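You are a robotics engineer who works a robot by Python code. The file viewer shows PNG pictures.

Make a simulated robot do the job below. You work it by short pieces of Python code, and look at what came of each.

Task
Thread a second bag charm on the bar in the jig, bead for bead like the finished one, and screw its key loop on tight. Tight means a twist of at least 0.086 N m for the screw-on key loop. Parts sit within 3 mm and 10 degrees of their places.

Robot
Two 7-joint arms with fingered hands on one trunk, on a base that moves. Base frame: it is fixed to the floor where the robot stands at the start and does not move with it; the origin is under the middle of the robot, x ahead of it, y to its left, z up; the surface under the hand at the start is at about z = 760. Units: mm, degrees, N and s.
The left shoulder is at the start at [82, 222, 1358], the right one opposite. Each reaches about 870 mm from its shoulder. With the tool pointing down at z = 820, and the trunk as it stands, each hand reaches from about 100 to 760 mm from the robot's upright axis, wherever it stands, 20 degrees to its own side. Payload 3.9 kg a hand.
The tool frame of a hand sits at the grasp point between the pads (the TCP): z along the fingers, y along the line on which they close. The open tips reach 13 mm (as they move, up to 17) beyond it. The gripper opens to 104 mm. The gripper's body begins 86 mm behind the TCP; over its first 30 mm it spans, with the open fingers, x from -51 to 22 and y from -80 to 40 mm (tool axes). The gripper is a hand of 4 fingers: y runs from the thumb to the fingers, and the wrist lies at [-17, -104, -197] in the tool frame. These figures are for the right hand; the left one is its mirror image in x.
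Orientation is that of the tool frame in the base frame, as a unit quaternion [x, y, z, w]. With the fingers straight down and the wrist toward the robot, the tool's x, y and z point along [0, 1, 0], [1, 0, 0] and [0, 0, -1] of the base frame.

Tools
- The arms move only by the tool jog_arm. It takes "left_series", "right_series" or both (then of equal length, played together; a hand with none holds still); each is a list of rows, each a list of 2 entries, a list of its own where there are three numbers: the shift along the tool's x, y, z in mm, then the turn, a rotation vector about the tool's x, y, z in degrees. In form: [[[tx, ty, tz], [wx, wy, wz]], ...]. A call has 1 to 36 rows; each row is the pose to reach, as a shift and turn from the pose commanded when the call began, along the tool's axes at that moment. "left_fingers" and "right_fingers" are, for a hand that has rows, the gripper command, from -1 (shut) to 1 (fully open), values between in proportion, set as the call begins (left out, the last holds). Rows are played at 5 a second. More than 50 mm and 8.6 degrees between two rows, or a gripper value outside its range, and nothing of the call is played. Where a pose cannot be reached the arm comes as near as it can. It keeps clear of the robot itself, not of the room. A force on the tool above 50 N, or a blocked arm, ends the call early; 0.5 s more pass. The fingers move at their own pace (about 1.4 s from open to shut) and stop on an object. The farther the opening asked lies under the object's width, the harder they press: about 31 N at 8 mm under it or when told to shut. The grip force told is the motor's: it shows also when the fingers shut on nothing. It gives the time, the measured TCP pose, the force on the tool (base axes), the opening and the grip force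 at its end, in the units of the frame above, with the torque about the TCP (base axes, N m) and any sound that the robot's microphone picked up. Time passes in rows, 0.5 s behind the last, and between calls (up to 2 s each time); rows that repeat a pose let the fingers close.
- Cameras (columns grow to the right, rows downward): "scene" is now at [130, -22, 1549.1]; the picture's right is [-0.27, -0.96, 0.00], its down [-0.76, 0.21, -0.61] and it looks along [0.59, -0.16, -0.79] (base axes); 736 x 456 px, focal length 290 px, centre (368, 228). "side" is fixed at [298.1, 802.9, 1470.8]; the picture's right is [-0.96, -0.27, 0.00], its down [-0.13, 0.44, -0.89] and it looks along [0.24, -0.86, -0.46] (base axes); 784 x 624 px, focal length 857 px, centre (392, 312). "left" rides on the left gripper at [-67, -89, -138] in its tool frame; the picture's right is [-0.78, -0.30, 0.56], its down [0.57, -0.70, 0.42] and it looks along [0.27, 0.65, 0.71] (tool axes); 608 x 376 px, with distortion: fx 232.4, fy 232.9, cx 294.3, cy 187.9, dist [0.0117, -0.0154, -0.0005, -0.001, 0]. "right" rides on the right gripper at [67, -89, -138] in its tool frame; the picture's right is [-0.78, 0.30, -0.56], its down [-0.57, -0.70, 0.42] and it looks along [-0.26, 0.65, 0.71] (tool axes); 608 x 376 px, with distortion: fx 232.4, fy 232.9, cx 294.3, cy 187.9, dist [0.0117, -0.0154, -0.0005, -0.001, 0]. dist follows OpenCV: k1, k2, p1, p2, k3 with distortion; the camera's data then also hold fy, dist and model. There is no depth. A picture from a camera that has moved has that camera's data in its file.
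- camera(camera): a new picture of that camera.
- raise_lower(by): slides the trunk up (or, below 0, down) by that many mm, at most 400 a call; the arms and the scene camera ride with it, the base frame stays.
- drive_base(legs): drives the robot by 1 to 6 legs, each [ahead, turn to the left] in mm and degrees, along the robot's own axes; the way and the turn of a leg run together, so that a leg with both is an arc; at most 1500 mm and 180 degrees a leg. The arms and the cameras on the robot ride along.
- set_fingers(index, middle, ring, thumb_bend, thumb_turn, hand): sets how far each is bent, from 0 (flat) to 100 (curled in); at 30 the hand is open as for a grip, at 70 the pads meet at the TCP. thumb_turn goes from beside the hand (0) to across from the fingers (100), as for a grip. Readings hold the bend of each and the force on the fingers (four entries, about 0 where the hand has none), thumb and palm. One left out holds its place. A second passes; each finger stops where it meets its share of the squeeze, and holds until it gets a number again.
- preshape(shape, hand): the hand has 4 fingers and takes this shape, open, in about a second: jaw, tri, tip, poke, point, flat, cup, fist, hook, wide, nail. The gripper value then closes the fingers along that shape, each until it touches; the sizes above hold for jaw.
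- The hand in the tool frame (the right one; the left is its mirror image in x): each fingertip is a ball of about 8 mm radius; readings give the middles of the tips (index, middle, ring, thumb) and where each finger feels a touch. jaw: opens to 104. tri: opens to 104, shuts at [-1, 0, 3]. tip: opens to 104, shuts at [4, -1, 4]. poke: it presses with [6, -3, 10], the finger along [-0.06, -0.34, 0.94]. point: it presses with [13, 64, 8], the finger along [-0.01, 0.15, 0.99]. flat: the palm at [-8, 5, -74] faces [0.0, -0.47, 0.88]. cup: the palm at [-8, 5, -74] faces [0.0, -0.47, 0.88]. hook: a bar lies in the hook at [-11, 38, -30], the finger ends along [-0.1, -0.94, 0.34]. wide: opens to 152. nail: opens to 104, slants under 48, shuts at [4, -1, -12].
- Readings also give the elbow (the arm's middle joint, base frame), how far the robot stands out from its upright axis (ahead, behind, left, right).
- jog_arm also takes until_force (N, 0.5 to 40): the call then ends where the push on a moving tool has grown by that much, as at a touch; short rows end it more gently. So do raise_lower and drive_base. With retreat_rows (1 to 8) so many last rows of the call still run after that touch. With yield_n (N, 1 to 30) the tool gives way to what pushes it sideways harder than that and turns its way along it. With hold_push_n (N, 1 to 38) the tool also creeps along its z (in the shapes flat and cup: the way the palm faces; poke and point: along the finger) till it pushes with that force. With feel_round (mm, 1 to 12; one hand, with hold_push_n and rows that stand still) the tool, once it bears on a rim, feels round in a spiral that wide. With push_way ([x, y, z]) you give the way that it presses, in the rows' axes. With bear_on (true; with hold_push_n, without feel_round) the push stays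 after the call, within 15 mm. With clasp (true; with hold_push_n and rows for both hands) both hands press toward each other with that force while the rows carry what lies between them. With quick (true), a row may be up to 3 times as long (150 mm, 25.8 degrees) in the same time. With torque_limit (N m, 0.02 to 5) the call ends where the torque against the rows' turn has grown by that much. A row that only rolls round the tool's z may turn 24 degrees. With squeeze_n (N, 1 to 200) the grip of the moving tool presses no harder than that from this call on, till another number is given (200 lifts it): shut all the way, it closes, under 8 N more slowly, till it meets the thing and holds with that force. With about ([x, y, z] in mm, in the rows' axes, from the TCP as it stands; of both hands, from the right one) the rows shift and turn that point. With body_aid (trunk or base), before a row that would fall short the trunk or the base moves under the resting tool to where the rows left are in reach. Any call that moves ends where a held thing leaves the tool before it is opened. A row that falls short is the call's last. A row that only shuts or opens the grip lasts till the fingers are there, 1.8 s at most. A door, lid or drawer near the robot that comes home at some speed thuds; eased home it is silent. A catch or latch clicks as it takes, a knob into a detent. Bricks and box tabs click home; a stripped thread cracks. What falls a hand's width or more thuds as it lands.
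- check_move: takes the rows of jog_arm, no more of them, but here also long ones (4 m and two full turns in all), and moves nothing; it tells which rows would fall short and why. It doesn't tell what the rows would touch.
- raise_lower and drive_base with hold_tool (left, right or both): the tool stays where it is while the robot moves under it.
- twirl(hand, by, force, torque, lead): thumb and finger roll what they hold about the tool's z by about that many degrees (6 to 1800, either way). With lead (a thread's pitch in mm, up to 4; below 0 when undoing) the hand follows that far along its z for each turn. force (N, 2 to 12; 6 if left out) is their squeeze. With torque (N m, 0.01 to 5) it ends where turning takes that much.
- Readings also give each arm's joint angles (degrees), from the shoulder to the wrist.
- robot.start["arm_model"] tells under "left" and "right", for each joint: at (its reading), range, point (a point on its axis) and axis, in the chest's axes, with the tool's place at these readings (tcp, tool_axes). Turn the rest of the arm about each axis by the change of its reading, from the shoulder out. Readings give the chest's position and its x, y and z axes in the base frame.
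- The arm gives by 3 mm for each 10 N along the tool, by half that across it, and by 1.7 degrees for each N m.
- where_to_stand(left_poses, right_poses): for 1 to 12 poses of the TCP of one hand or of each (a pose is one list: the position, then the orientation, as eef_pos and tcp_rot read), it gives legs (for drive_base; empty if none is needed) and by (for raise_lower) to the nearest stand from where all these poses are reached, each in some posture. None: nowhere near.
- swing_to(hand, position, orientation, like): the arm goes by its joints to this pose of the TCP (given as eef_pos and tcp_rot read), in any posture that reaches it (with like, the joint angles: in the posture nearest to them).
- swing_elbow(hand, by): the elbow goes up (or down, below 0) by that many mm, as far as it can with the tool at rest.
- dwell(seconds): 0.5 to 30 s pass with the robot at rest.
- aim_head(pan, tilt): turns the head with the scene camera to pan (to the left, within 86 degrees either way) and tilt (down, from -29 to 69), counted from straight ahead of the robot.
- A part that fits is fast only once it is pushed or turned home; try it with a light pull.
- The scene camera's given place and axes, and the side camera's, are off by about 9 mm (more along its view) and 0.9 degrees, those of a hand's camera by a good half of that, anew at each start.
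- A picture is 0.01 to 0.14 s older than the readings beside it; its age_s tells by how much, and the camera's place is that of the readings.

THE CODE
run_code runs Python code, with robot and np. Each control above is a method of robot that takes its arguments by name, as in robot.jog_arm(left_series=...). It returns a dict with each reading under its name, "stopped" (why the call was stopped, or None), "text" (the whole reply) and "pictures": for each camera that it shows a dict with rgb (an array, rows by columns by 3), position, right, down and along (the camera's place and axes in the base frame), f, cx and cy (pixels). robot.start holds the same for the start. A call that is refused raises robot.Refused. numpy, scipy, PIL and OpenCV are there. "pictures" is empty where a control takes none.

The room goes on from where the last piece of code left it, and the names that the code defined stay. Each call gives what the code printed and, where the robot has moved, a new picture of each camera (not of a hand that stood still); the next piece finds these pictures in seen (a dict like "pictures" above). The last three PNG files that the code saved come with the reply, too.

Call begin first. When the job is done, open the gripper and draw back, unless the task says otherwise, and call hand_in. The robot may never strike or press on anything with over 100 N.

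Request:
begin()

```text
The code runs in /workdir/runs/start0.
clock: 0.0
left_eef_pos: [577.1, 124.2, 1084.7]
left_tcp_rot: [0.707, 0.707, 0.0, 0.0]
left_force: [0.1, 0.4, -0.1]
left_wrist_torque: [0.02, -0.01, -0.02]
left_opening: 103.3
left_gripper_force: 0.0
left_shape: jaw
left_bend: [30.0, 30.0, 30.0, 30.0, 98.0]
left_finger forces: [0.1, 0.0, 0.1, 0.0, 0.0, 0.1]
left_fingertips: [[-11.6, 58.8, 3.1], [11.0, 59.3, 3.7], [34.7, 59.4, 0.0], [0.4, -60.0, 0.5]]
left_joint angles: [35.7, 47.1, -46.2, 117.7, 26.7, -82.5, 62.1]
left_elbow: [251.1, 404.4, 1205.6]
right_eef_pos: [376.4, -336.8, 1024.5]
right_tcp_rot: [0.707, 0.707, 0.0, 0.0]
right_force: [0.6, 0.0, 0.3]
right_wrist_torque: [0.0, -0.01, 0.02]
right_opening: 103.5
right_gripper_force: 0.0
right_shape: jaw
right_bend: [30.0, 30.0, 30.0, 30.0, 98.0]
right_finger forces: [0.0, 0.0, 0.0, 0.1, 0.0, 0.1]
right_fingertips: [[11.6, 59.4, 3.0], [-10.9, 59.4, 4.0], [-35.0, 58.7, 0.1], [-0.1, -60.7, 1.1]]
right_joint angles: [-34.0, 35.9, 3.7, 143.6, 24.0, -68.2, 19.1]
right_elbow: [-69.8, -383.9, 1150.9]
trunk travel left (down, up): [-807.0, 133.0]
robot x, y, heading: [-2.4, -0.9, -0.3]
stands out: [654.0, 235.0, 476.0, 459.0]
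chest position: [-1.0, -1.9, 1353.7]
chest axes: [[1.0, 0.0, -0.0001], [0.0, 1.0, 0.0], [0.0001, 0.0, 1.0]]
head pan, tilt: [-15.4, 52.2]
at 0 s; pictures: scene, right, left, side
```

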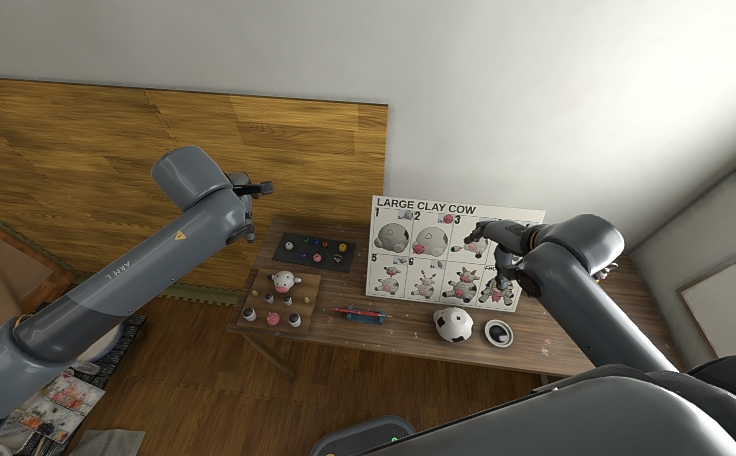

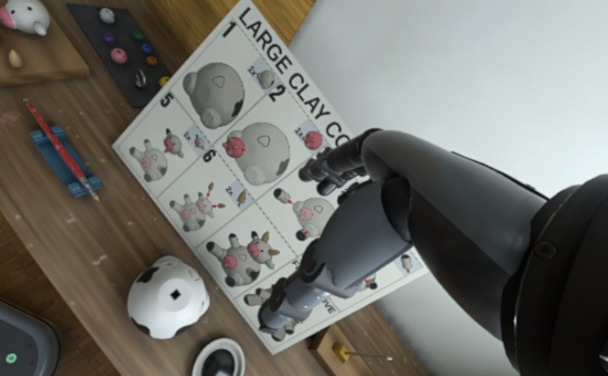

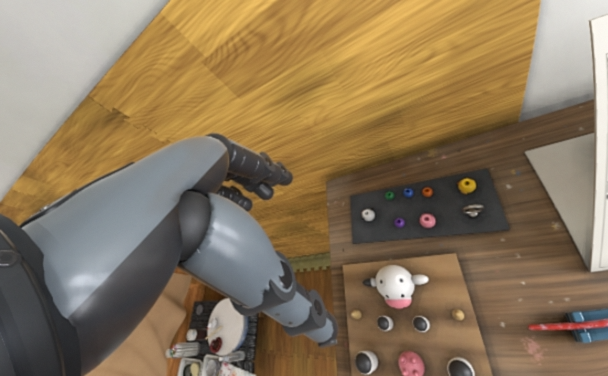

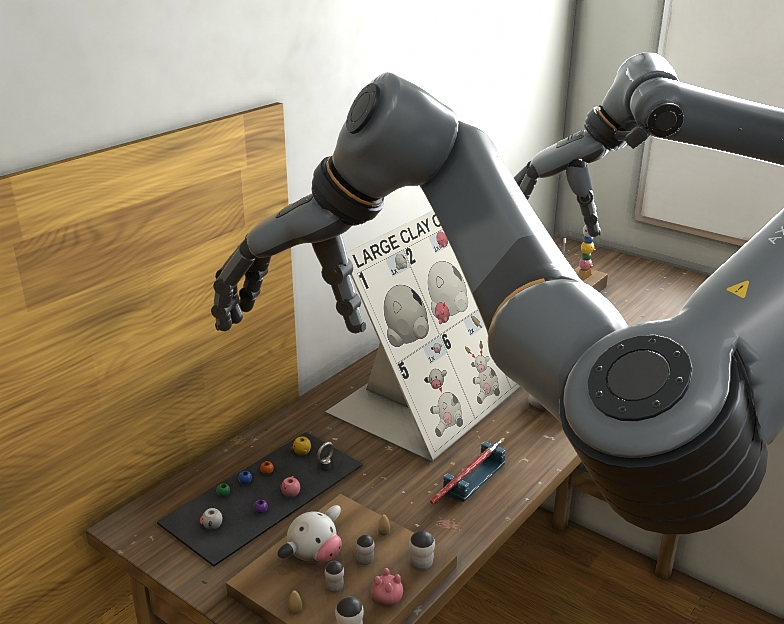

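```python
import numpy as np, cv2
from PIL import Image
print(robot.start.keys())
print(robot.start['arm_model'])
P=robot.start['pictures']
for k,v in P.items():
    print(k,{a:b for a,b in v.items() if a!='rgb'})
def crop(pic,x0,y0,x1,y1,s,name):
    im=Image.fromarray(pic['rgb'][y0:y1,x0:x1]).resize(((x1-x0)*s,(y1-y0)*s),Image.BICUBIC); im.save(name)
crop(P['side'],140,400,400,580,4,'a.png')
crop(P['side'],520,190,660,320,7,'b.png')
crop(P['left'],330,150,530,260,5,'c.png')
```

```text
dict_keys(['stopped', 'text', 'clock', 'left_eef_pos', 'left_tcp_rot', 'left_force', 'left_wrist_torque', 'left_opening', 'left_gripper_force', 'left_shape', 'left_bend', 'left_finger forces', 'left_fingertips', 'left_joint angles', 'left_elbow', 'right_eef_pos', 'right_tcp_rot', 'right_force', 'right_wrist_torque', 'right_opening', 'right_gripper_force', 'right_shape', 'right_bend', 'right_finger forces', 'right_fingertips', 'right_joint angles', 'right_elbow', 'trunk travel left (down, up)', 'robot x, y, heading', 'stands out', 'chest position', 'chest axes', 'head pan, tilt', 'pictures', 'arm_model'])
{'left': {'at': [35.74, 47.11, -46.16, 117.67, 26.74, -82.52, 62.1], 'range': [[-66.0, 170.0], [-23.0, 147.0], [-147.0, 147.0], [2.0, 144.0], [-164.0, 164.0], [-115.0, 115.0], [-172.0, 172.0]], 'point': [[69.8, 153.6, 0.1], [81.8, 222.0, 3.8], [125.8, 281.3, -41.7], [251.3, 401.1, -150.2], [324.3, 314.8, -146.0], [471.7, 140.6, -72.7], [504.8, 140.6, -116.6]], 'axis': [[0.0, -0.9554, -0.2955], [0.8116, -0.1726, 0.5581], [-0.5063, -0.6844, 0.5247], [-0.3836, -0.3661, -0.8478], [-0.4489, 0.8762, -0.1753], [-0.7058, -0.468, -0.5319], [-0.6019, 0.0, 0.7986]], 'slides': [False, False, False, False, False, False, False], 'tcp': [576.2, 123.8, -269.2], 'tool_axes': [[-0.0001, 1.0, 0.0], [1.0,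 0.0001, 0.0], [0.0, 0.0, -1.0]]}, 'right': {'at': [-33.97, 35.9, 3.66, 143.59, 23.96, -68.22, 19.12], 'range': [[-66.0, 170.0], [-23.0, 147.0], [-147.0, 147.0], [2.0, 144.0], [-164.0, 164.0], [-115.0, 115.0], [-172.0, 172.0]], 'point': [[69.8, -153.5, 0.1], [58.4, -222.0, 3.4], [12.5, -268.7, -53.5], [-69.6, -384.2, -201.0], [41.9, -365.7, -199.3], [272.1, -353.4, -133.4], [305.2, -353.4, -177.3]], 'axis': [[0.0, -0.9553, 0.2956], [-0.8294, 0.1651, 0.5336], [-0.5291, -0.5386, -0.6557], [0.1258, -0.814, 0.5671], [0.9239, 0.3043, 0.2319], [0.2617, -0.9448, 0.1973], [0.6019, 0.0, -0.7985]], 'slides': [False, False, False, False, False, False, False], 'tcp': [376.6, -336.6, -329.9], 'tool_axes': [[-0.0001, 1.0, -0.0001], [1.0, 0.0001, 0.0002], [0.0002, -0.0001, -1.0]]}}
scene {'position': array([ 130. ,  -22. , 1549.1]), 'right': array([-0.2653, -0.9642,  0.    ]), 'down': array([-0.7614,  0.2095, -0.6135]), 'along': array([ 0.5915, -0.1627, -0.7897]), 'f': 289.5, 'cx': 368.0, 'cy': 228.0, 'age_s': 0.074}
right {'position': array([ 287. , -269. , 1163.3]), 'right': array([ 0.2966, -0.7761,  0.5565]), 'down': array([-0.7023, -0.5721, -0.4236]), 'along': array([ 0.6471, -0.2653, -0.7148]), 'f': 232.4, 'cx': 294.3, 'cy': 187.9, 'fy': 232.9, 'dist': array([ 0.0117, -0.0154, -0.0005, -0.001 ,  0.    ]), 'model': 'radial', 'age_s': 0.101}
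left {'position': array([ 486. ,   55.2, 1224.1]), 'right': array([-0.2966, -0.7758, -0.5569]), 'down': array([-0.7018,  0.5726, -0.4238]), 'along': array([ 0.6476,  0.2651, -0.7143]), 'f': 232.4, 'cx': 294.3, 'cy': 187.9, 'fy': 232.9, 'dist': array([ 0.0117, -0.0154, -0.0005, -0.001 ,  0.    ]), 'model': 'radial', 'age_s': 0.088}
side {'position': array([ 298.1,  802.9, 1470.8]), 'right': array([-0.9617, -0.274 ,  0.    ]), 'down': array([-0.1253,  0.4399, -0.8893]), 'along': array([ 0.2437, -0.8552, -0.4574]), 'f': 857.2, 'cx': 392.0, 'cy': 312.0, 'age_s': 0.075}
at 0 s; pictures: a.png, b.png, c.png
```

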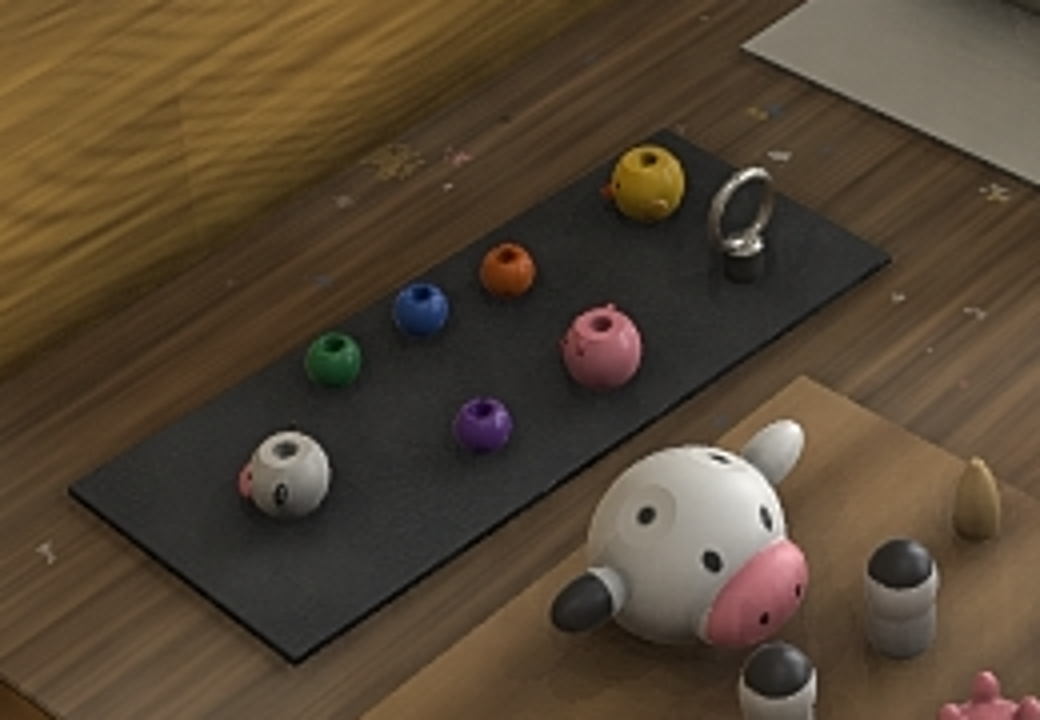

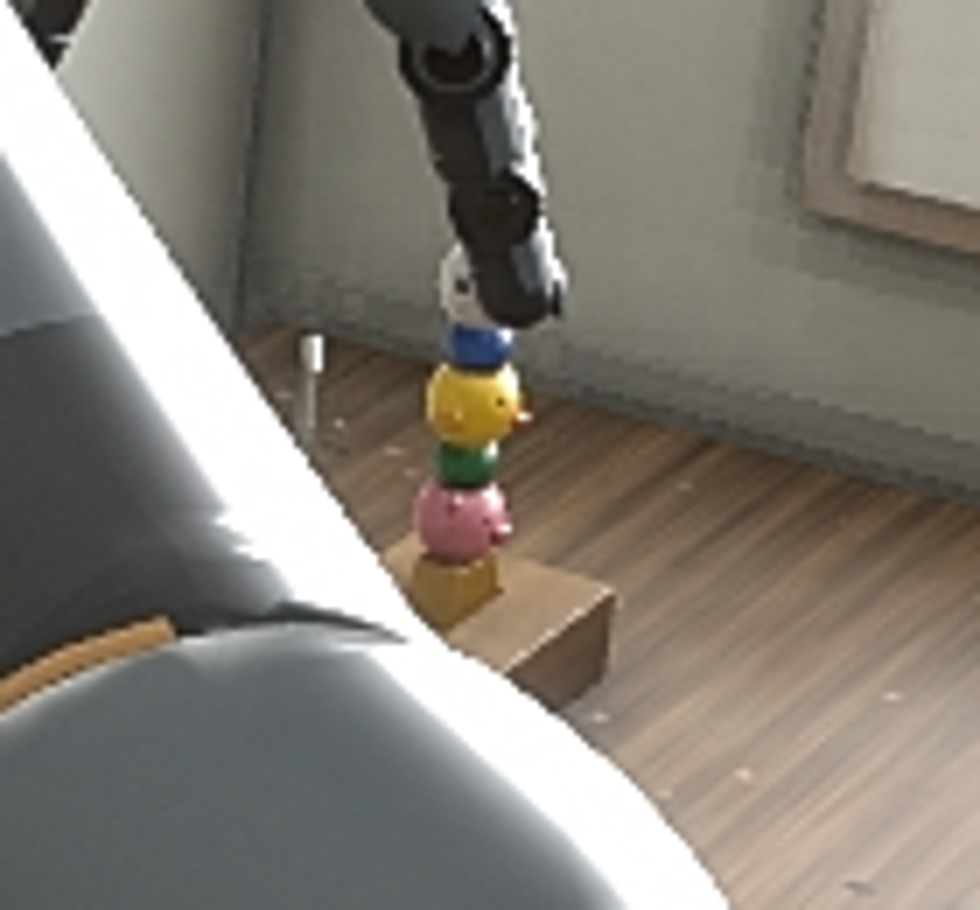

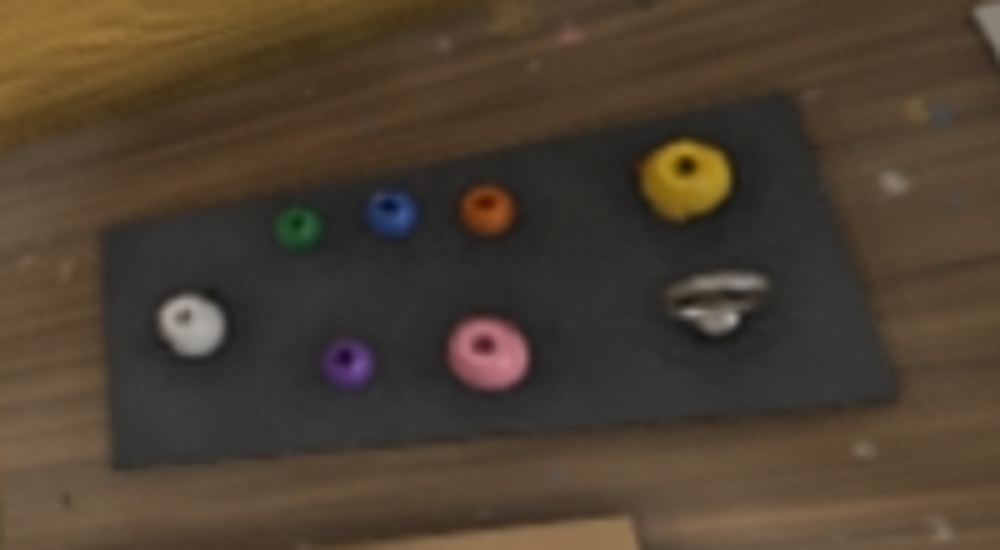

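```python
from scipy.spatial.transform import Rotation as Rot
def ray(pic,u,v):
    if 'dist' in pic:
        K=np.array([[pic['f'],0,pic['cx']],[0,pic['fy'],pic['cy']],[0,0,1]])
        x,y=cv2.undistortPoints(np.array([[[u,v]]],float),K,np.array(pic['dist'])).ravel()
    else:
        x,y=(u-pic['cx'])/pic['f'],(v-pic['cy'])/pic['f']
    d=x*np.array(pic['right'])+y*np.array(pic['down'])+np.array(pic['along'])
    return np.array(pic['position'],float),d/np.linalg.norm(d)
def onz(pic,u,v,z):
    o,d=ray(pic,u,v); return o+d*(z-o[2])/d[2]
def proj(pic,p):
    q=np.array(p,float)-np.array(pic['position'])
    c=np.array([q@pic['right'],q@pic['down'],q@pic['along']])
    if 'dist' in pic:
        K=np.array([[pic['f'],0,pic['cx']],[0,pic['fy'],pic['cy']],[0,0,1]])
        return cv2.projectPoints(c[None],np.zeros(3),np.zeros(3),K,np.array(pic['dist']))[0].ravel()
    return np.array([pic['cx']+pic['f']*c[0]/c[2],pic['cy']+pic['f']*c[1]/c[2]])
def tri(rays):
    A=np.zeros((3,3));b=np.zeros(3)
    for o,d in rays:
        M=np.eye(3)-np.outer(d,d);A+=M;b+=M@o
    p=np.linalg.solve(A,b)
    return p,[round(float(np.linalg.norm((np.eye(3)-np.outer(d,d))@(p-o))),1) for o,d in rays]
np.set_printoptions(precision=2,suppress=True,linewidth=160)
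sd={'white':(140+290/4,400+475/4),'green':(140+333/4,400+360/4),'blue':(140+421/4,400+309/4),'orange':(140+508/4,400+269/4),'yellow':(140+648/4,400+183/4),'pink':(140+603/4,400+348/4),'purple':(140+483/4,400+424/4),'loop':(140+743/4,400+255/4)}
lf={'white':(330+191/5,150+324/5),'green':(330+298/5,150+228/5),'blue':(330+392/5,150+213/5),'orange':(330+488/5,150+210/5),'yellow':(330+686/5,150+180/5),'pink':(330+488/5,150+354/5),'purple':(330+348/5,150+364/5),'loop':(330+716/5,150+322/5)}
for k in sd:
    print(k,*tri([ray(P['side'],*sd[k]),ray(P['left'],*lf[k])]))
print('bar base',onz(P['right'],342,352,790), onz(P['side'],520+456/7,190+590/7,790))
r=robot.aim_head(pan=-50,tilt=50)
print(r['text'])
```

```text
white [715.76  95.88 781.59] [6.8, 6.8]
green [728.71  39.89 777.93] [7.3, 7.3]
blue [712.53   9.1  778.33] [7.4, 7.4]
orange [693.08 -16.75 779.43] [7.8, 7.8]
yellow [663.7  -68.22 783.89] [8.1, 8.1]
pink [646.32  16.37 783.86] [7.6, 7.6]
purple [670.13  55.97 779.62] [7.5, 7.5]
loop [620.23 -42.71 782.57] [8.5, 8.5]
bar base [ 375.65 -612.86  790.  ] [ 351.04 -721.05  790.  ]
clock: 1.4
left_eef_pos: [577.2, 124.2, 1084.7]
left_tcp_rot: [0.707, 0.707, 0.0, 0.0]
left_force: [0.7, 0.0, 0.6]
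left_wrist_torque: [0.0, -0.01, 0.04]
left_opening: 103.3
left_gripper_force: 0.0
left_shape: jaw
left_bend: [30.0, 30.0, 30.0, 30.0, 98.0]
left_finger forces: [0.1, 0.0, 0.0, 0.0, 0.0, 0.0]
left_fingertips: [[-11.6, 58.8, 3.1], [11.0, 59.3, 3.7], [34.7, 59.4, 0.0], [0.4, -60.0, 0.5]]
left_joint angles: [35.7, 47.1, -46.2, 117.7, 26.7, -82.5, 62.1]
left_elbow: [251.1, 404.4, 1205.6]
right_eef_pos: [376.4, -336.8, 1024.5]
right_tcp_rot: [0.707, 0.707, 0.0, 0.0]
right_force: [0.0, 0.8, 0.2]
right_wrist_torque: [0.01, -0.01, 0.01]
right_opening: 103.5
right_gripper_force: 0.1
right_shape: jaw
right_bend: [30.0, 30.0, 30.0, 30.0, 98.0]
right_finger forces: [0.0, 0.0, 0.1, 0.0, 0.1, 0.0]
right_fingertips: [[11.6, 59.4, 3.0], [-10.9, 59.4, 4.0], [-35.0, 58.7, 0.1], [-0.1, -60.7, 1.1]]
right_joint angles: [-34.0, 35.9, 3.7, 143.6, 24.0, -68.2, 19.1]
right_elbow: [-69.8, -383.9, 1150.9]
trunk travel left (down, up): [-807.0, 133.0]
robot x, y, heading: [-2.4, -0.9, -0.3]
stands out: [654.0, 235.0, 476.0, 459.0]
chest position: [-1.0, -1.9, 1353.7]
chest axes: [[1.0, 0.0, -0.0001], [0.0, 1.0, 0.0], [0.0001, 0.0, 1.0]]
head pan, tilt: [-49.9, 50.1]
at 1 s; pictures: scene, side
```

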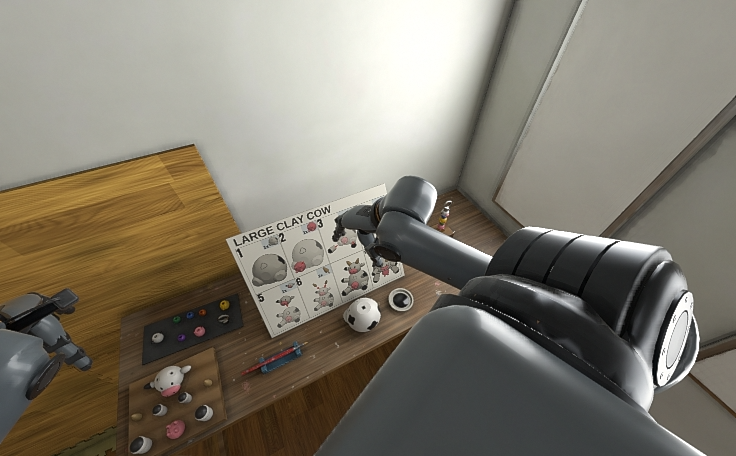

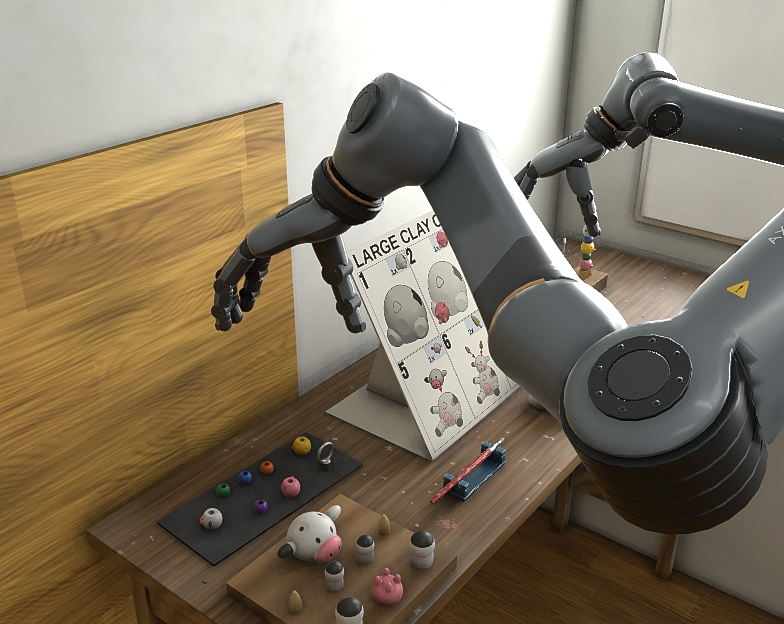

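```python
def ortho(pic,z,xr,yr,s,grid=100):
    xs=np.arange(xr[1],xr[0],-s); ys=np.arange(yr[1],yr[0],-s)
    X,Y=np.meshgrid(xs,ys,indexing='ij')
    Q=np.stack([X,Y,np.full_like(X,z,dtype=float)],-1).reshape(-1,3)-np.array(pic['position'])
    C=np.stack([Q@pic['right'],Q@pic['down'],Q@pic['along']],-1)
    x=C[:,0]/C[:,2];y=C[:,1]/C[:,2]
    if 'dist' in pic:
        k1,k2,p1,p2,k3=pic['dist'];r2=x*x+y*y;f=1+k1*r2+k2*r2*r2
        xd=x*f+2*p1*x*y+p2*(r2+2*x*x);yd=y*f+p1*(r2+2*y*y)+2*p2*x*y
        u=pic['cx']+pic['f']*xd;v=pic['cy']+pic['fy']*yd
        u[r2>4]=-1
    else:
        u=pic['cx']+pic['f']*x;v=pic['cy']+pic['f']*y
    u[C[:,2]<=0]=-1
    im=cv2.remap(np.ascontiguousarray(pic['rgb']),u.reshape(X.shape).astype(np.float32),v.reshape(X.shape).astype(np.float32),cv2.INTER_CUBIC)
    for gx in range(int(np.ceil(xr[0]/grid))*grid,int(xr[1]),grid):
        i=int(round((xr[1]-gx)/s)); cv2.line(im,(0,i),(im.shape[1],i),(0,255,255),1); cv2.putText(im,str(gx),(2,i-2),0,0.4,(255,255,0))
    for gy in range(int(np.ceil(yr[0]/grid))*grid,int(yr[1]),grid):
        j=int(round((yr[1]-gy)/s)); cv2.line(im,(j,0),(j,im.shape[0]),(0,255,255),1); cv2.putText(im,str(gy),(j+2,12),0,0.4,(255,255,0))
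    return im
Image.fromarray(ortho(P['scene'],760,(-200,1000),(-1100,500),1.5)).save('a.png')
Image.fromarray(ortho(seen['scene'],760,(-200,1000),(-1100,500),1.5)).save('b.png')
crop(seen['scene'],400,170,500,260,8,'c.png')
print({a:b for a,b in seen['scene'].items() if a!='rgb'})
```

```text
{'position': array([ 105. ,  -65.2, 1552.2]), 'right': array([-0.77, -0.64,  0.  ]), 'down': array([-0.49,  0.59, -0.64]), 'along': array([ 0.41, -0.49, -0.77]), 'f': 289.5, 'cx': 368.0, 'cy': 228.0, 'age_s': 0.104}
at 1 s; pictures: a.png, b.png, c.png
```

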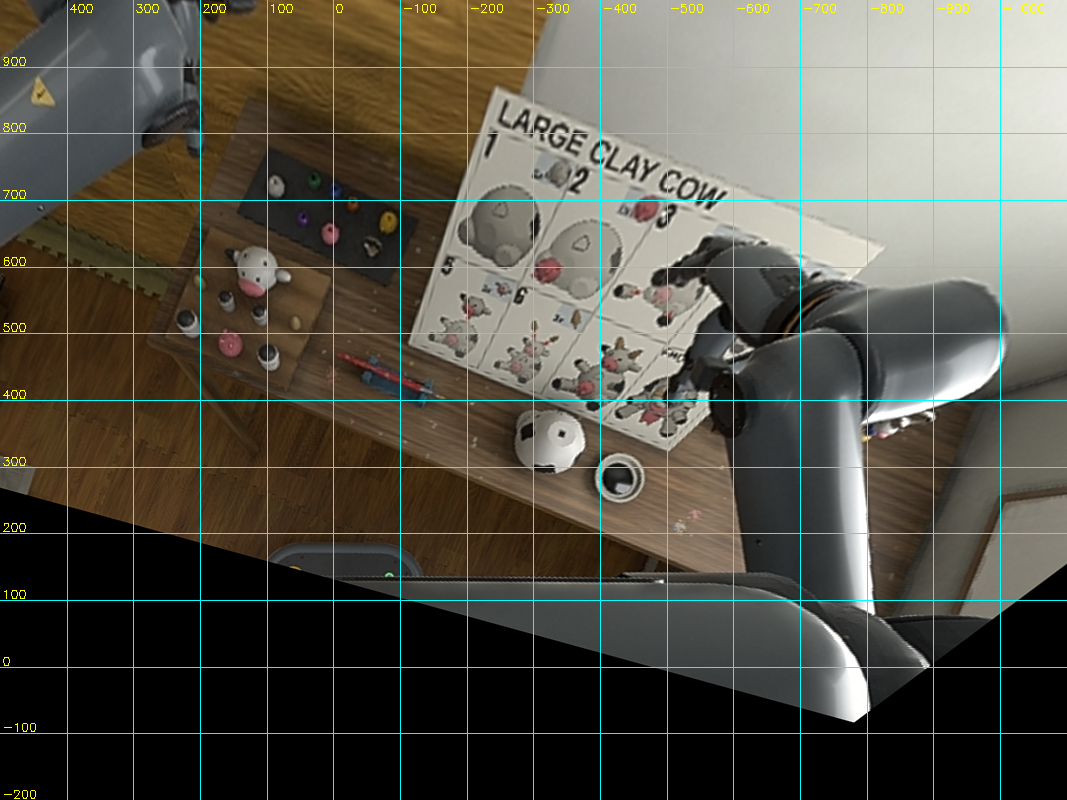

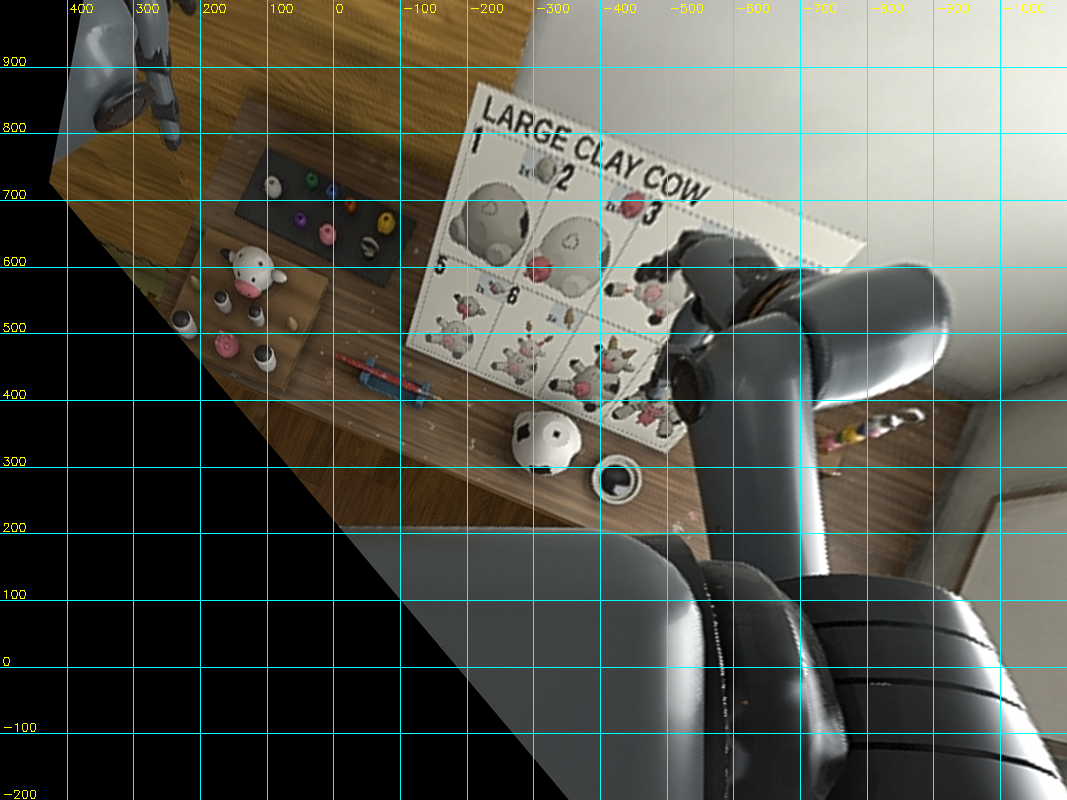

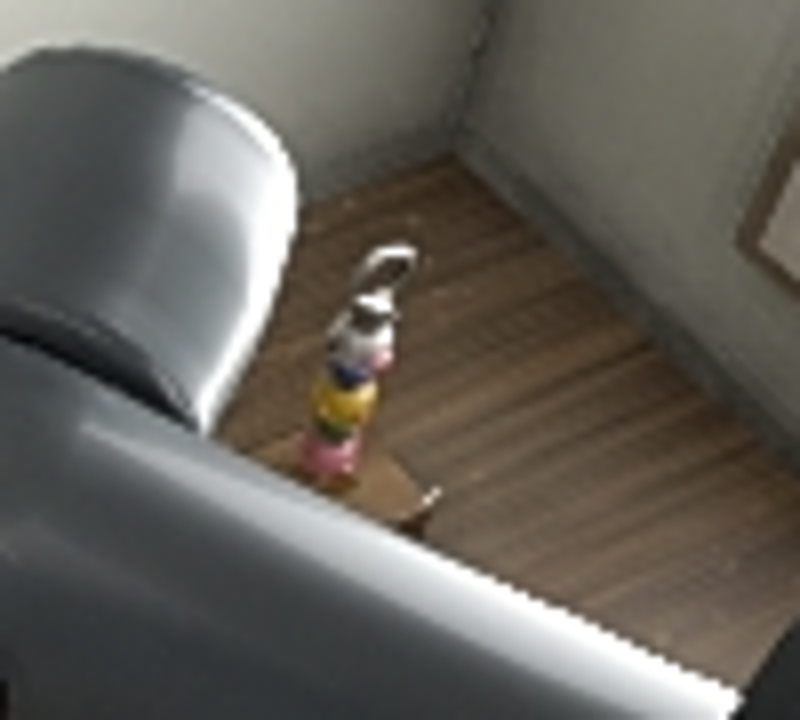

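```python
S2=seen['scene']
print('sign TL',tri([ray(P['side'],345,250),ray(P['scene'],371,196),ray(P['right'],247,0),ray(S2,226,239)]))
print('sign TR',tri([ray(P['scene'],546,210),ray(S2,386,184)]), onz(P['scene'],546,210,1020),onz(S2,386,184,1020))
print('sign BL',tri([ray(P['side'],432,460),ray(P['scene'],365,296),ray(P['right'],112,146)]))
print('sign BR',tri([ray(P['scene'],516,311),ray(P['right'],273,354)]))
print('fin pink',tri([ray(P['side'],520+460/7,190+520/7),ray(S2,400+333/8,170+455/8)]))
print('bar top',tri([ray(P['side'],520+312/7,190+340/7),ray(P['right'],391,359)]))
crop(P['side'],320,220,420,300,8,'a.png')
crop(P['right'],280,300,440,376,6,'b.png')
last={}
def upd(r):
    global last
    last=r
    return r
upd(r)
def pose(h,r=None):
    r=r or last
    return np.array(r[h+'_eef_pos'],float),Rot.from_quat(r[h+'_tcp_rot'])
def brief(r=None,hs=('left','right')):
    r=r or last
    print('t',r['clock'],'stopped',r['stopped'],'base',r['robot x, y, heading'],'chest z',r['chest position'][2])
    for h in hs:
        print(' ',h,r[h+'_eef_pos'],r[h+'_tcp_rot'],'F',r[h+'_force'],'T',r[h+'_wrist_torque'],'open',r[h+'_opening'],'grip',r[h+'_gripper_force'])
        print('     joints',r[h+'_joint angles'],'elbow',r[h+'_elbow'])
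R0=Rot.from_quat([0.70710678,0.70710678,0,0])
def down(yaw,tilt_y=0,tilt_x=0):
    return Rot.from_euler('z',yaw,degrees=True)*R0*Rot.from_euler('y',tilt_y,degrees=True)*Rot.from_euler('x',tilt_x,degrees=True)
def mkrows(h,pos,R=None,step=30,astep=6,hold=0,n=None):
    p0,Ra=pose(h)
    d=Ra.inv().apply(np.array(pos,float)-p0)
    w=np.zeros(3) if R is None else (Ra.inv()*R).as_rotvec(degrees=True)
    if n is None: n=max(1,int(np.ceil(max(np.linalg.norm(d)/step,np.linalg.norm(w)/astep))))
    rows=[[list(map(float,d*(i+1)/n)),list(map(float,w*(i+1)/n))] for i in range(n)]
    return rows+[rows[-1]]*hold
def goto(h,pos,R=None,step=30,astep=6,hold=0,check=True,**kw):
    rows=mkrows(h,pos,R,step,astep,hold)
    assert len(rows)<=36,len(rows)
    r=upd(robot.jog_arm(**{h+'_series':rows},**kw))
    p,Rn=pose(h)
    e=p-np.array(pos); ae=0 if R is None else np.degrees((Rn.inv()*R).magnitude())
    if r['stopped'] or np.linalg.norm(e)>2.5 or ae>1.5: print('!! goto',h,'err',e,round(ae,2),r['stopped'])
    return r
def chk(h,pos,R=None):
    r=robot.check_move(**{h+'_series':mkrows(h,pos,R,60,12)})
    print(r['text'][:600]); return r
A22=np.radians(-22); NV=np.array([np.cos(A22),np.sin(A22),0]); TV=np.array([-np.sin(A22),np.cos(A22),0])
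def nt(p): return np.array([np.dot(p,NV),np.dot(p,TV),p[2]])
def W(n,t,z): return n*NV+t*TV+np.array([0,0,z])
```

```text
sign TL (array([ 628.32, -166.83, 1022.51]), [14.6, 5.5, 3.5, 6.2])
sign TR (array([ 470.71, -576.52, 1003.43]), [4.1, 4.1]) [ 464.91 -563.08 1020.  ] [ 455.07 -557.94 1020.  ]
sign BL (array([ 490.11, -107.05,  764.66]), [12.3, 10.5, 3.6])
sign BR (array([ 334.57, -524.17,  723.42]), [6.4, 6.4])
fin pink (array([ 336.68, -712.76,  807.06]), [16.5, 16.5])
bar top (array([ 381.22, -613.52,  897.01]), [8.8, 8.8])
at 1 s; pictures: a.png, b.png
```

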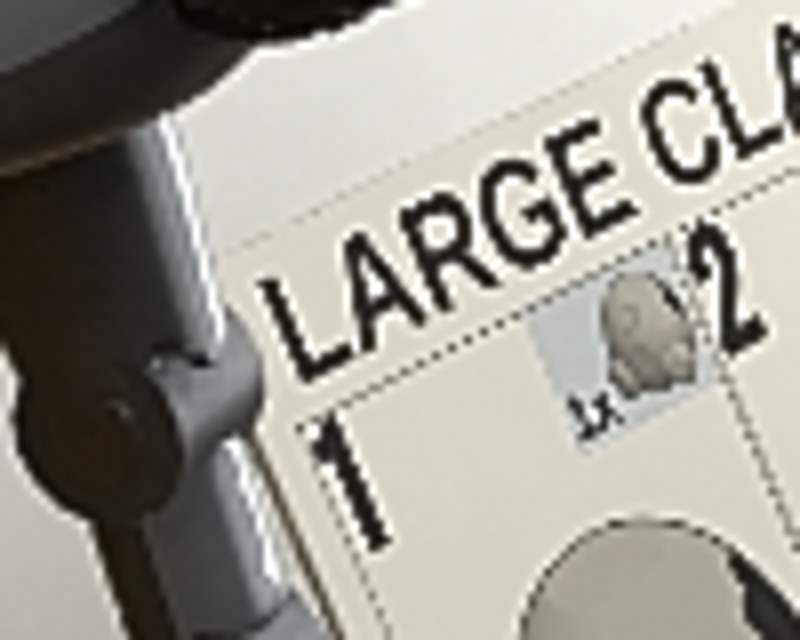

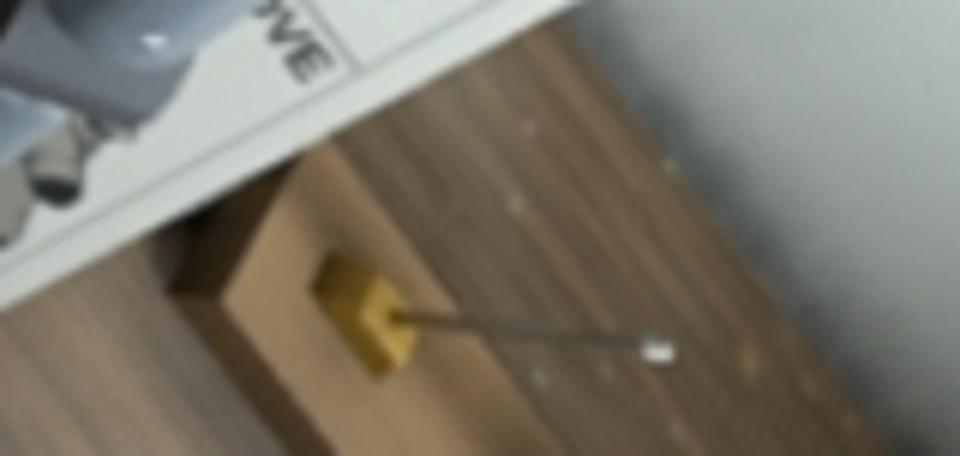

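```python
import time,datetime
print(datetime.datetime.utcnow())
r=goto('right',[330,-336.8,1060],R0)
r=upd(robot.preshape(shape='tip',hand='right'))
print(r['right_fingertips'],r['right_bend'],r['right_opening'])
Z=[[0,0,0],[0,0,0]]
ims=[]
for g in [0,-0.4,-0.6,-0.7,-1]:
    r=upd(robot.jog_arm(right_series=[Z]*4,right_fingers=g))
    print(g,r['right_fingertips'],r['right_bend'],r['right_opening'],r['right_gripper_force'])
    if g in(-0.6,): Image.fromarray(r['pictures']['right']['rgb']).resize((1216,752),Image.BICUBIC).save('a.png')
r=upd(robot.preshape(shape='nail',hand='right'))
for g in [0,-0.4,-0.6,-0.7,-1,-0.6]:
    r=upd(robot.jog_arm(right_series=[Z]*4,right_fingers=g))
    print(g,r['right_fingertips'],r['right_bend'],r['right_opening'],r['right_gripper_force'])
Image.fromarray(r['pictures']['right']['rgb']).resize((1216,752),Image.BICUBIC).save('b.png')
brief()
```

```text
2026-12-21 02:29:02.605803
!! goto right err [ 31.4   2.  -23.9] 0.0 None
[[11.9, 58.4, 3.8], [-12.0, -2.9, -41.4], [-29.4, -6.5, -50.6], [-0.1, -60.7, 1.1]] [32.0, 90.0, 93.0, 30.0, 98.0] 98.1
0 [[9.9, 31.7, 4.6], [-10.9, -3.6, -45.9], [-30.2, -7.8, -53.9], [-0.2, -34.6, 3.3]] [51.0, 93.0, 95.0, 51.0, 100.0] 50.2 0.1
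-0.4 [[8.9, 22.0, 4.1], [-10.5, -3.0, -45.8], [-30.2, -7.8, -53.9], [0.2, -24.2, 3.0]] [59.0, 93.0, 95.0, 58.0, 100.0] 29.8 0.1
-0.6 [[7.8, 16.5, 4.3], [-10.8, -2.9, -46.0], [-30.2, -7.8, -53.9], [0.0, -18.5, 3.2]] [63.0, 93.0, 95.0, 62.0, 100.0] 22.0 0.0
Traceback (most recent call last):
  File "code5", line 12, in <module>
    if g in(-0.6,): Image.fromarray(r['pictures']['right']['rgb']).resize((1216,752),Image.BICUBIC).save('a.png')
                                    ~~~~~~~~~~~~~^^^^^^^^^
KeyError: 'right'
at 10 s; pictures: scene, right, side
```

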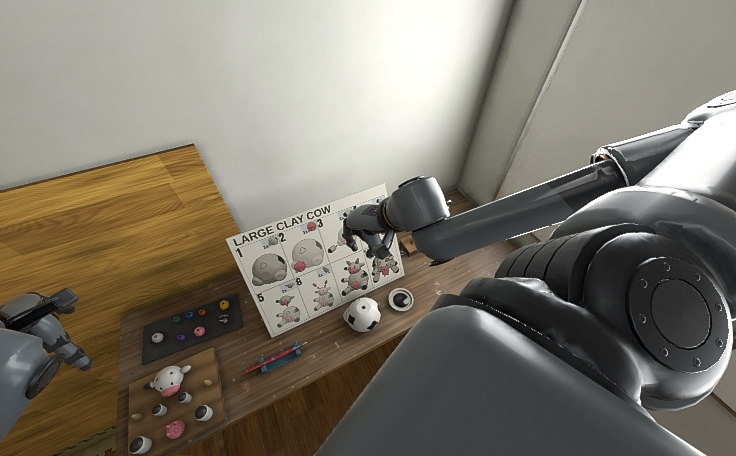

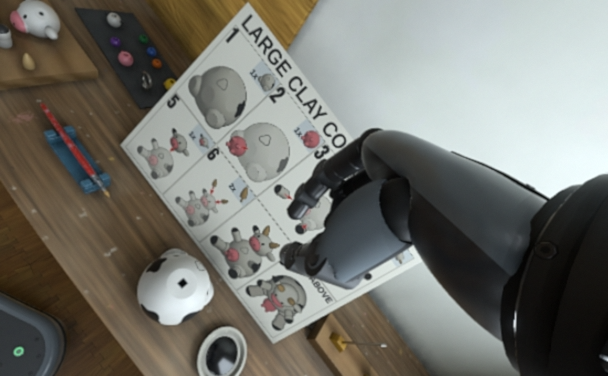

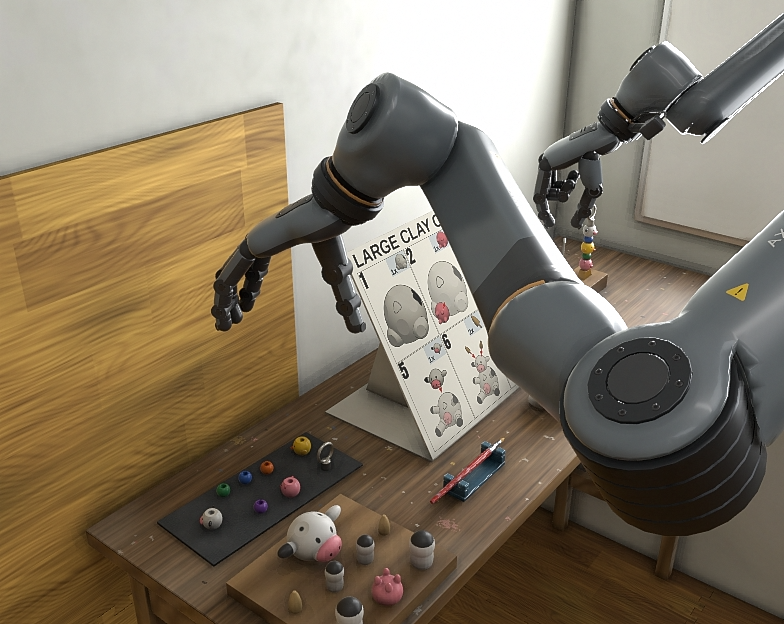

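```python
print(last['text'])
def cam(c):
    r=robot.camera(camera=c)
    return r['pictures'][c]
def save(pic,name,s=2):
    Image.fromarray(pic['rgb']).resize((pic['rgb'].shape[1]*s,pic['rgb'].shape[0]*s),Image.BICUBIC).save(name)
r=robot.camera(camera='right'); print(r.keys()); print(r['text'])
save(r['pictures']['right'],'a.png')
for g in [-0.7,-0.8,-1]:
    r=upd(robot.jog_arm(right_series=[Z]*4,right_fingers=g))
    print(g,r['right_fingertips'],r['right_bend'],r['right_opening'],r['right_gripper_force'])
r=upd(robot.preshape(shape='nail',hand='right'))
for g in [0,-0.4,-0.6,-0.7,-1,-0.6]:
    r=upd(robot.jog_arm(right_series=[Z]*4,right_fingers=g))
    print(g,r['right_fingertips'],r['right_bend'],r['right_opening'],r['right_gripper_force'])
save(cam('right'),'b.png')
brief()
```

```text
clock: 9.7
left_eef_pos: [576.2, 123.4, 1084.0]
left_tcp_rot: [0.707, 0.707, 0.0, 0.0]
left_force: [0.2, -0.1, -0.2]
left_mean force: [-0.07, -0.06, -0.18]
left_wrist_torque: [0.01, 0.0, -0.02]
left_opening: 103.3
left_gripper_force: 0.0
left_shape: jaw
left_bend: [30.0, 30.0, 30.0, 30.0, 98.0]
left_finger forces: [0.1, 0.0, 0.0, 0.0, 0.0, 0.0]
left_fingertips: [[-11.6, 58.8, 3.1], [11.0, 59.3, 3.7], [34.7, 59.4, 0.0], [0.4, -60.0, 0.5]]
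left_joint angles: [35.6, 46.9, -45.9, 117.6, 26.7, -82.8, 61.8]
left_elbow: [252.6, 400.8, 1204.3]
right_eef_pos: [361.4, -335.2, 1035.9]
right_tcp_rot: [0.707, 0.707, 0.0, 0.0]
right_force: [0.4, -0.8, 0.1]
right_mean force: [0.04, -0.03, -0.16]
right_wrist_torque: [0.0, -0.02, 0.01]
right_opening: 22.0
right_gripper_force: 0.0
right_shape: tip
right_bend: [63.0, 93.0, 95.0, 62.0, 100.0]
right_finger forces: [0.0, 0.0, 0.0, 0.2, 0.0, 0.1]
right_fingertips: [[7.8, 16.5, 4.3], [-10.8, -2.9, -46.0], [-30.2, -7.8, -53.9], [0.0, -18.5, 3.2]]
right_joint angles: [-66.7, 87.5, 19.5, 143.9, 16.0, -36.9, 70.8]
right_elbow: [-19.8, -501.0, 1388.8]
right joints allow a turn about the tool's z of: [0.0, -230.0]
trunk travel left (down, up): [-807.0, 133.0]
robot x, y, heading: [-2.4, -0.9, -0.3]
stands out: [654.0, 235.0, 475.0, 571.0]
chest position: [1.8, 0.0, 1352.4]
chest axes: [[1.0, 0.0, -0.0001], [0.0, 1.0, 0.0001], [0.0001, -0.0001, 1.0]]
head pan, tilt: [-49.9, 50.1]
dict_keys(['stopped', 'text', 'taken', 'pictures'])
taken
-0.7 [[7.8, 15.0, 4.5], [-10.8, -2.9, -46.0], [-30.2, -7.8, -53.9], [-0.9, -16.2, 3.2]] [65.0, 93.0, 95.0, 65.0, 100.0] 14.7 0.1
-0.8 [[7.8, 12.1, 4.1], [-10.8, -2.9, -46.0], [-30.2, -7.8, -53.9], [0.1, -14.1, 3.5]] [67.0, 93.0, 95.0, 66.0, 100.0] 10.5 0.1
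-1 [[6.4, -12.4, -3.0], [-10.7, -0.5, -50.2], [-29.4, -6.7, -61.9], [-5.0, 8.1, -4.4]] [76.0, 96.0, 100.0, 78.0, 100.0] 0.0 31.2
0 [[10.0, 32.6, -8.6], [-11.0, -2.6, -44.7], [-30.3, -6.7, -53.6], [-0.2, -34.6, -9.7]] [57.0, 93.0, 95.0, 40.0, 100.0] 52.2 0.0
-0.4 [[8.7, 22.2, -12.0], [-11.2, -3.2, -45.6], [-29.2, -6.0, -54.5], [0.3, -23.6, -12.1]] [70.0, 93.0, 95.0, 50.0, 100.0] 31.3 0.1
-0.6 [[8.7, 16.3, -12.3], [-11.2, -3.2, -45.6], [-29.2, -6.0, -54.5], [0.1, -19.1, -13.4]] [72.0, 93.0, 95.0, 50.0, 100.0] 21.2 0.0
-0.7 [[7.8, 14.1, -12.2], [-9.9, -3.5, -44.5], [-29.2, -6.0, -54.5], [0.3, -15.7, -13.1]] [73.0, 93.0, 95.0, 50.0, 100.0] 15.0 0.0
-1 [[7.2, 0.9, -12.3], [-10.5, -3.1, -51.8], [-30.0, -6.0, -61.1], [-2.3, -3.8, -14.3]] [77.0, 97.0, 100.0, 57.0, 100.0] 0.0 31.1
-0.6 [[8.6, 17.1, -12.6], [-10.6, -4.1, -46.8], [-30.5, -7.1, -53.8], [0.0, -18.6, -12.8]] [72.0, 93.0, 95.0, 50.0, 100.0] 20.8 0.0
t 25.2 stopped None base [-2.4, -0.9, -0.3] chest z 1352.4
  left [576.1, 123.4, 1084.0] [0.707, 0.707, 0.0, 0.0] F [0.2, -0.3, -0.5] T [0.0, 0.0, -0.01] open 103.3 grip 0.1
     joints [35.6, 46.9, -45.9, 117.6, 26.7, -82.8, 61.8] elbow [252.6, 400.8, 1204.3]
  right [361.4, -335.2, 1035.9] [0.707, 0.707, 0.0, 0.0] F [0.5, 0.0, 0.9] T [-0.05, -0.04, -0.03] open 20.8 grip 0.0
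     joints [-66.7, 87.5, 19.5, 143.9, 16.0, -36.9, 70.8] elbow [-19.8, -501.0, 1388.8]
at 25 s; pictures: scene, side, a.png, b.png
```

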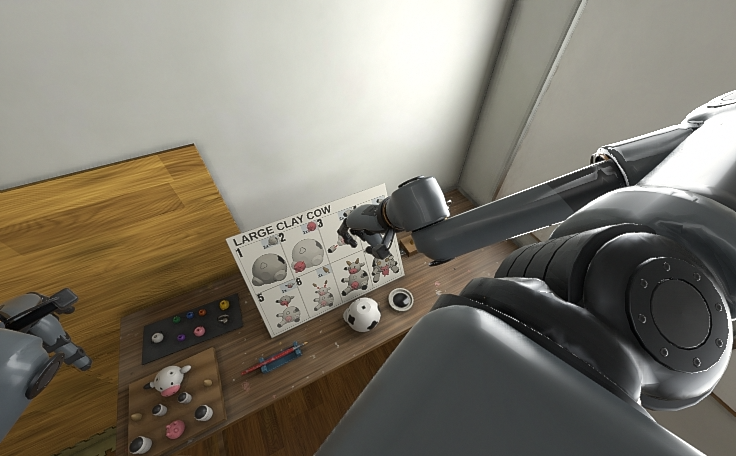

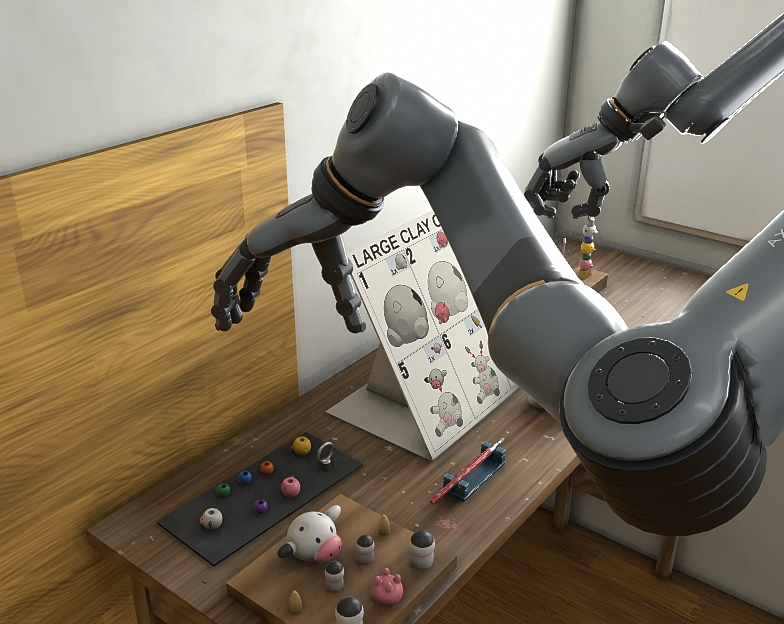

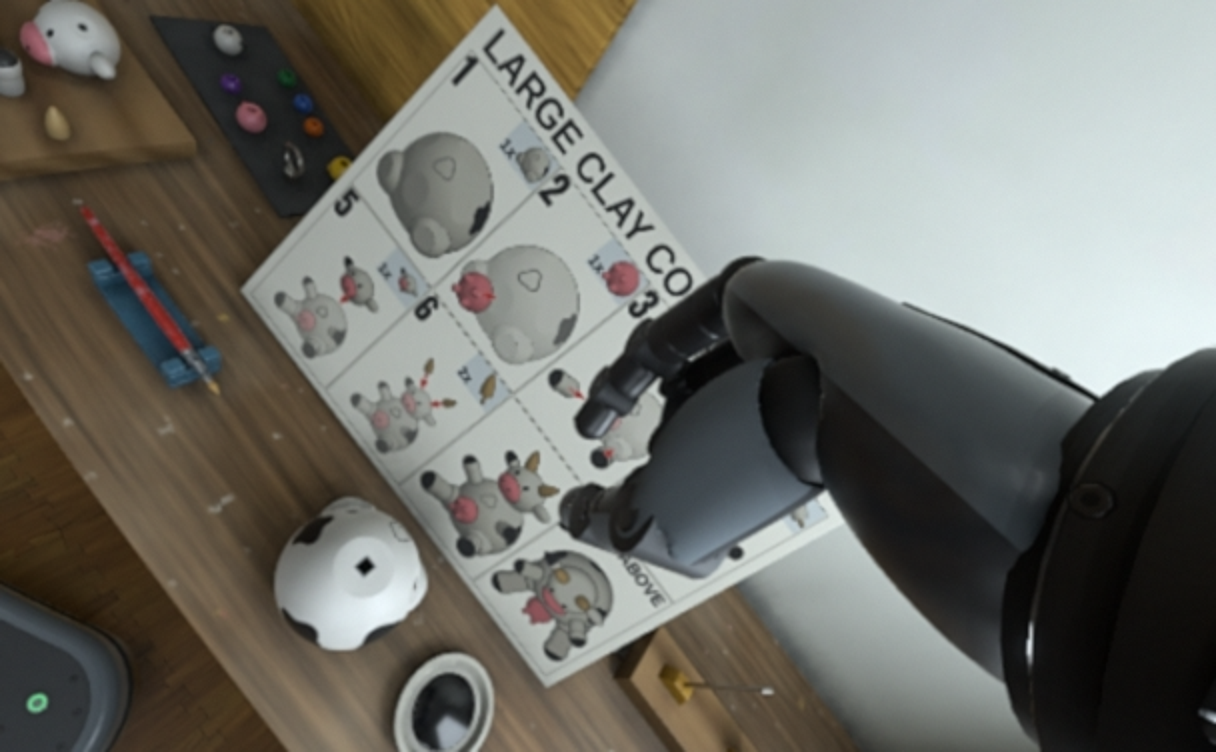

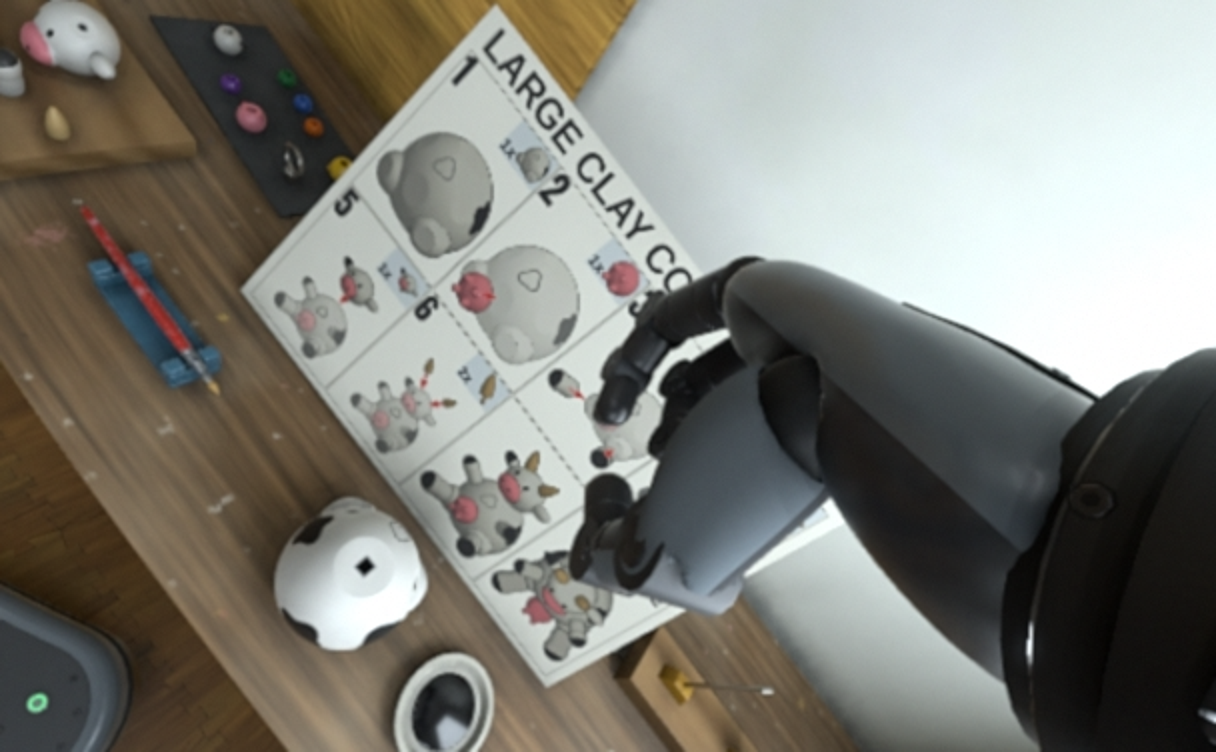

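```python
r=upd(robot.preshape(shape='tip',hand='right'))
r=upd(robot.jog_arm(right_series=[Z]*4,right_fingers=-0.3))
r=goto('right',[420,-335,1045],R0)
brief(hs=['right'])
r=upd(robot.swing_elbow(hand='right',by=-200))
brief(hs=['right'])
r=upd(robot.aim_head(pan=-86,tilt=45)); save(cam('scene'),'a.png',1)
r=upd(robot.aim_head(pan=86,tilt=45)); save(cam('scene'),'b.png',1)
r=upd(robot.aim_head(pan=-30,tilt=65))
```

```text
t 29.8 stopped None base [-2.4, -0.9, -0.3] chest z 1354.0
  right [421.8, -335.3, 1044.5] [0.707, 0.707, 0.0, 0.0] F [-0.5, -0.3, -0.7] T [0.01, 0.03, 0.02] open 34.6 grip 0.0
     joints [-46.8, 97.5, 8.8, 137.7, 26.1, -37.5, 73.0] elbow [42.9, -508.2, 1394.8]
t 31.4 stopped None base [-2.4, -0.9, -0.3] chest z 1352.9
  right [421.4, -334.8, 1045.0] [0.707, 0.707, 0.0, -0.001] F [0.7, 0.0, 0.1] T [0.0, 0.02, 0.01] open 34.6 grip 0.1
     joints [-26.6, 53.0, 2.0, 139.9, 30.6, -66.0, 32.6] elbow [-16.8, -451.5, 1193.1]
at 38 s; pictures: scene, right, side, a.png, b.png
```

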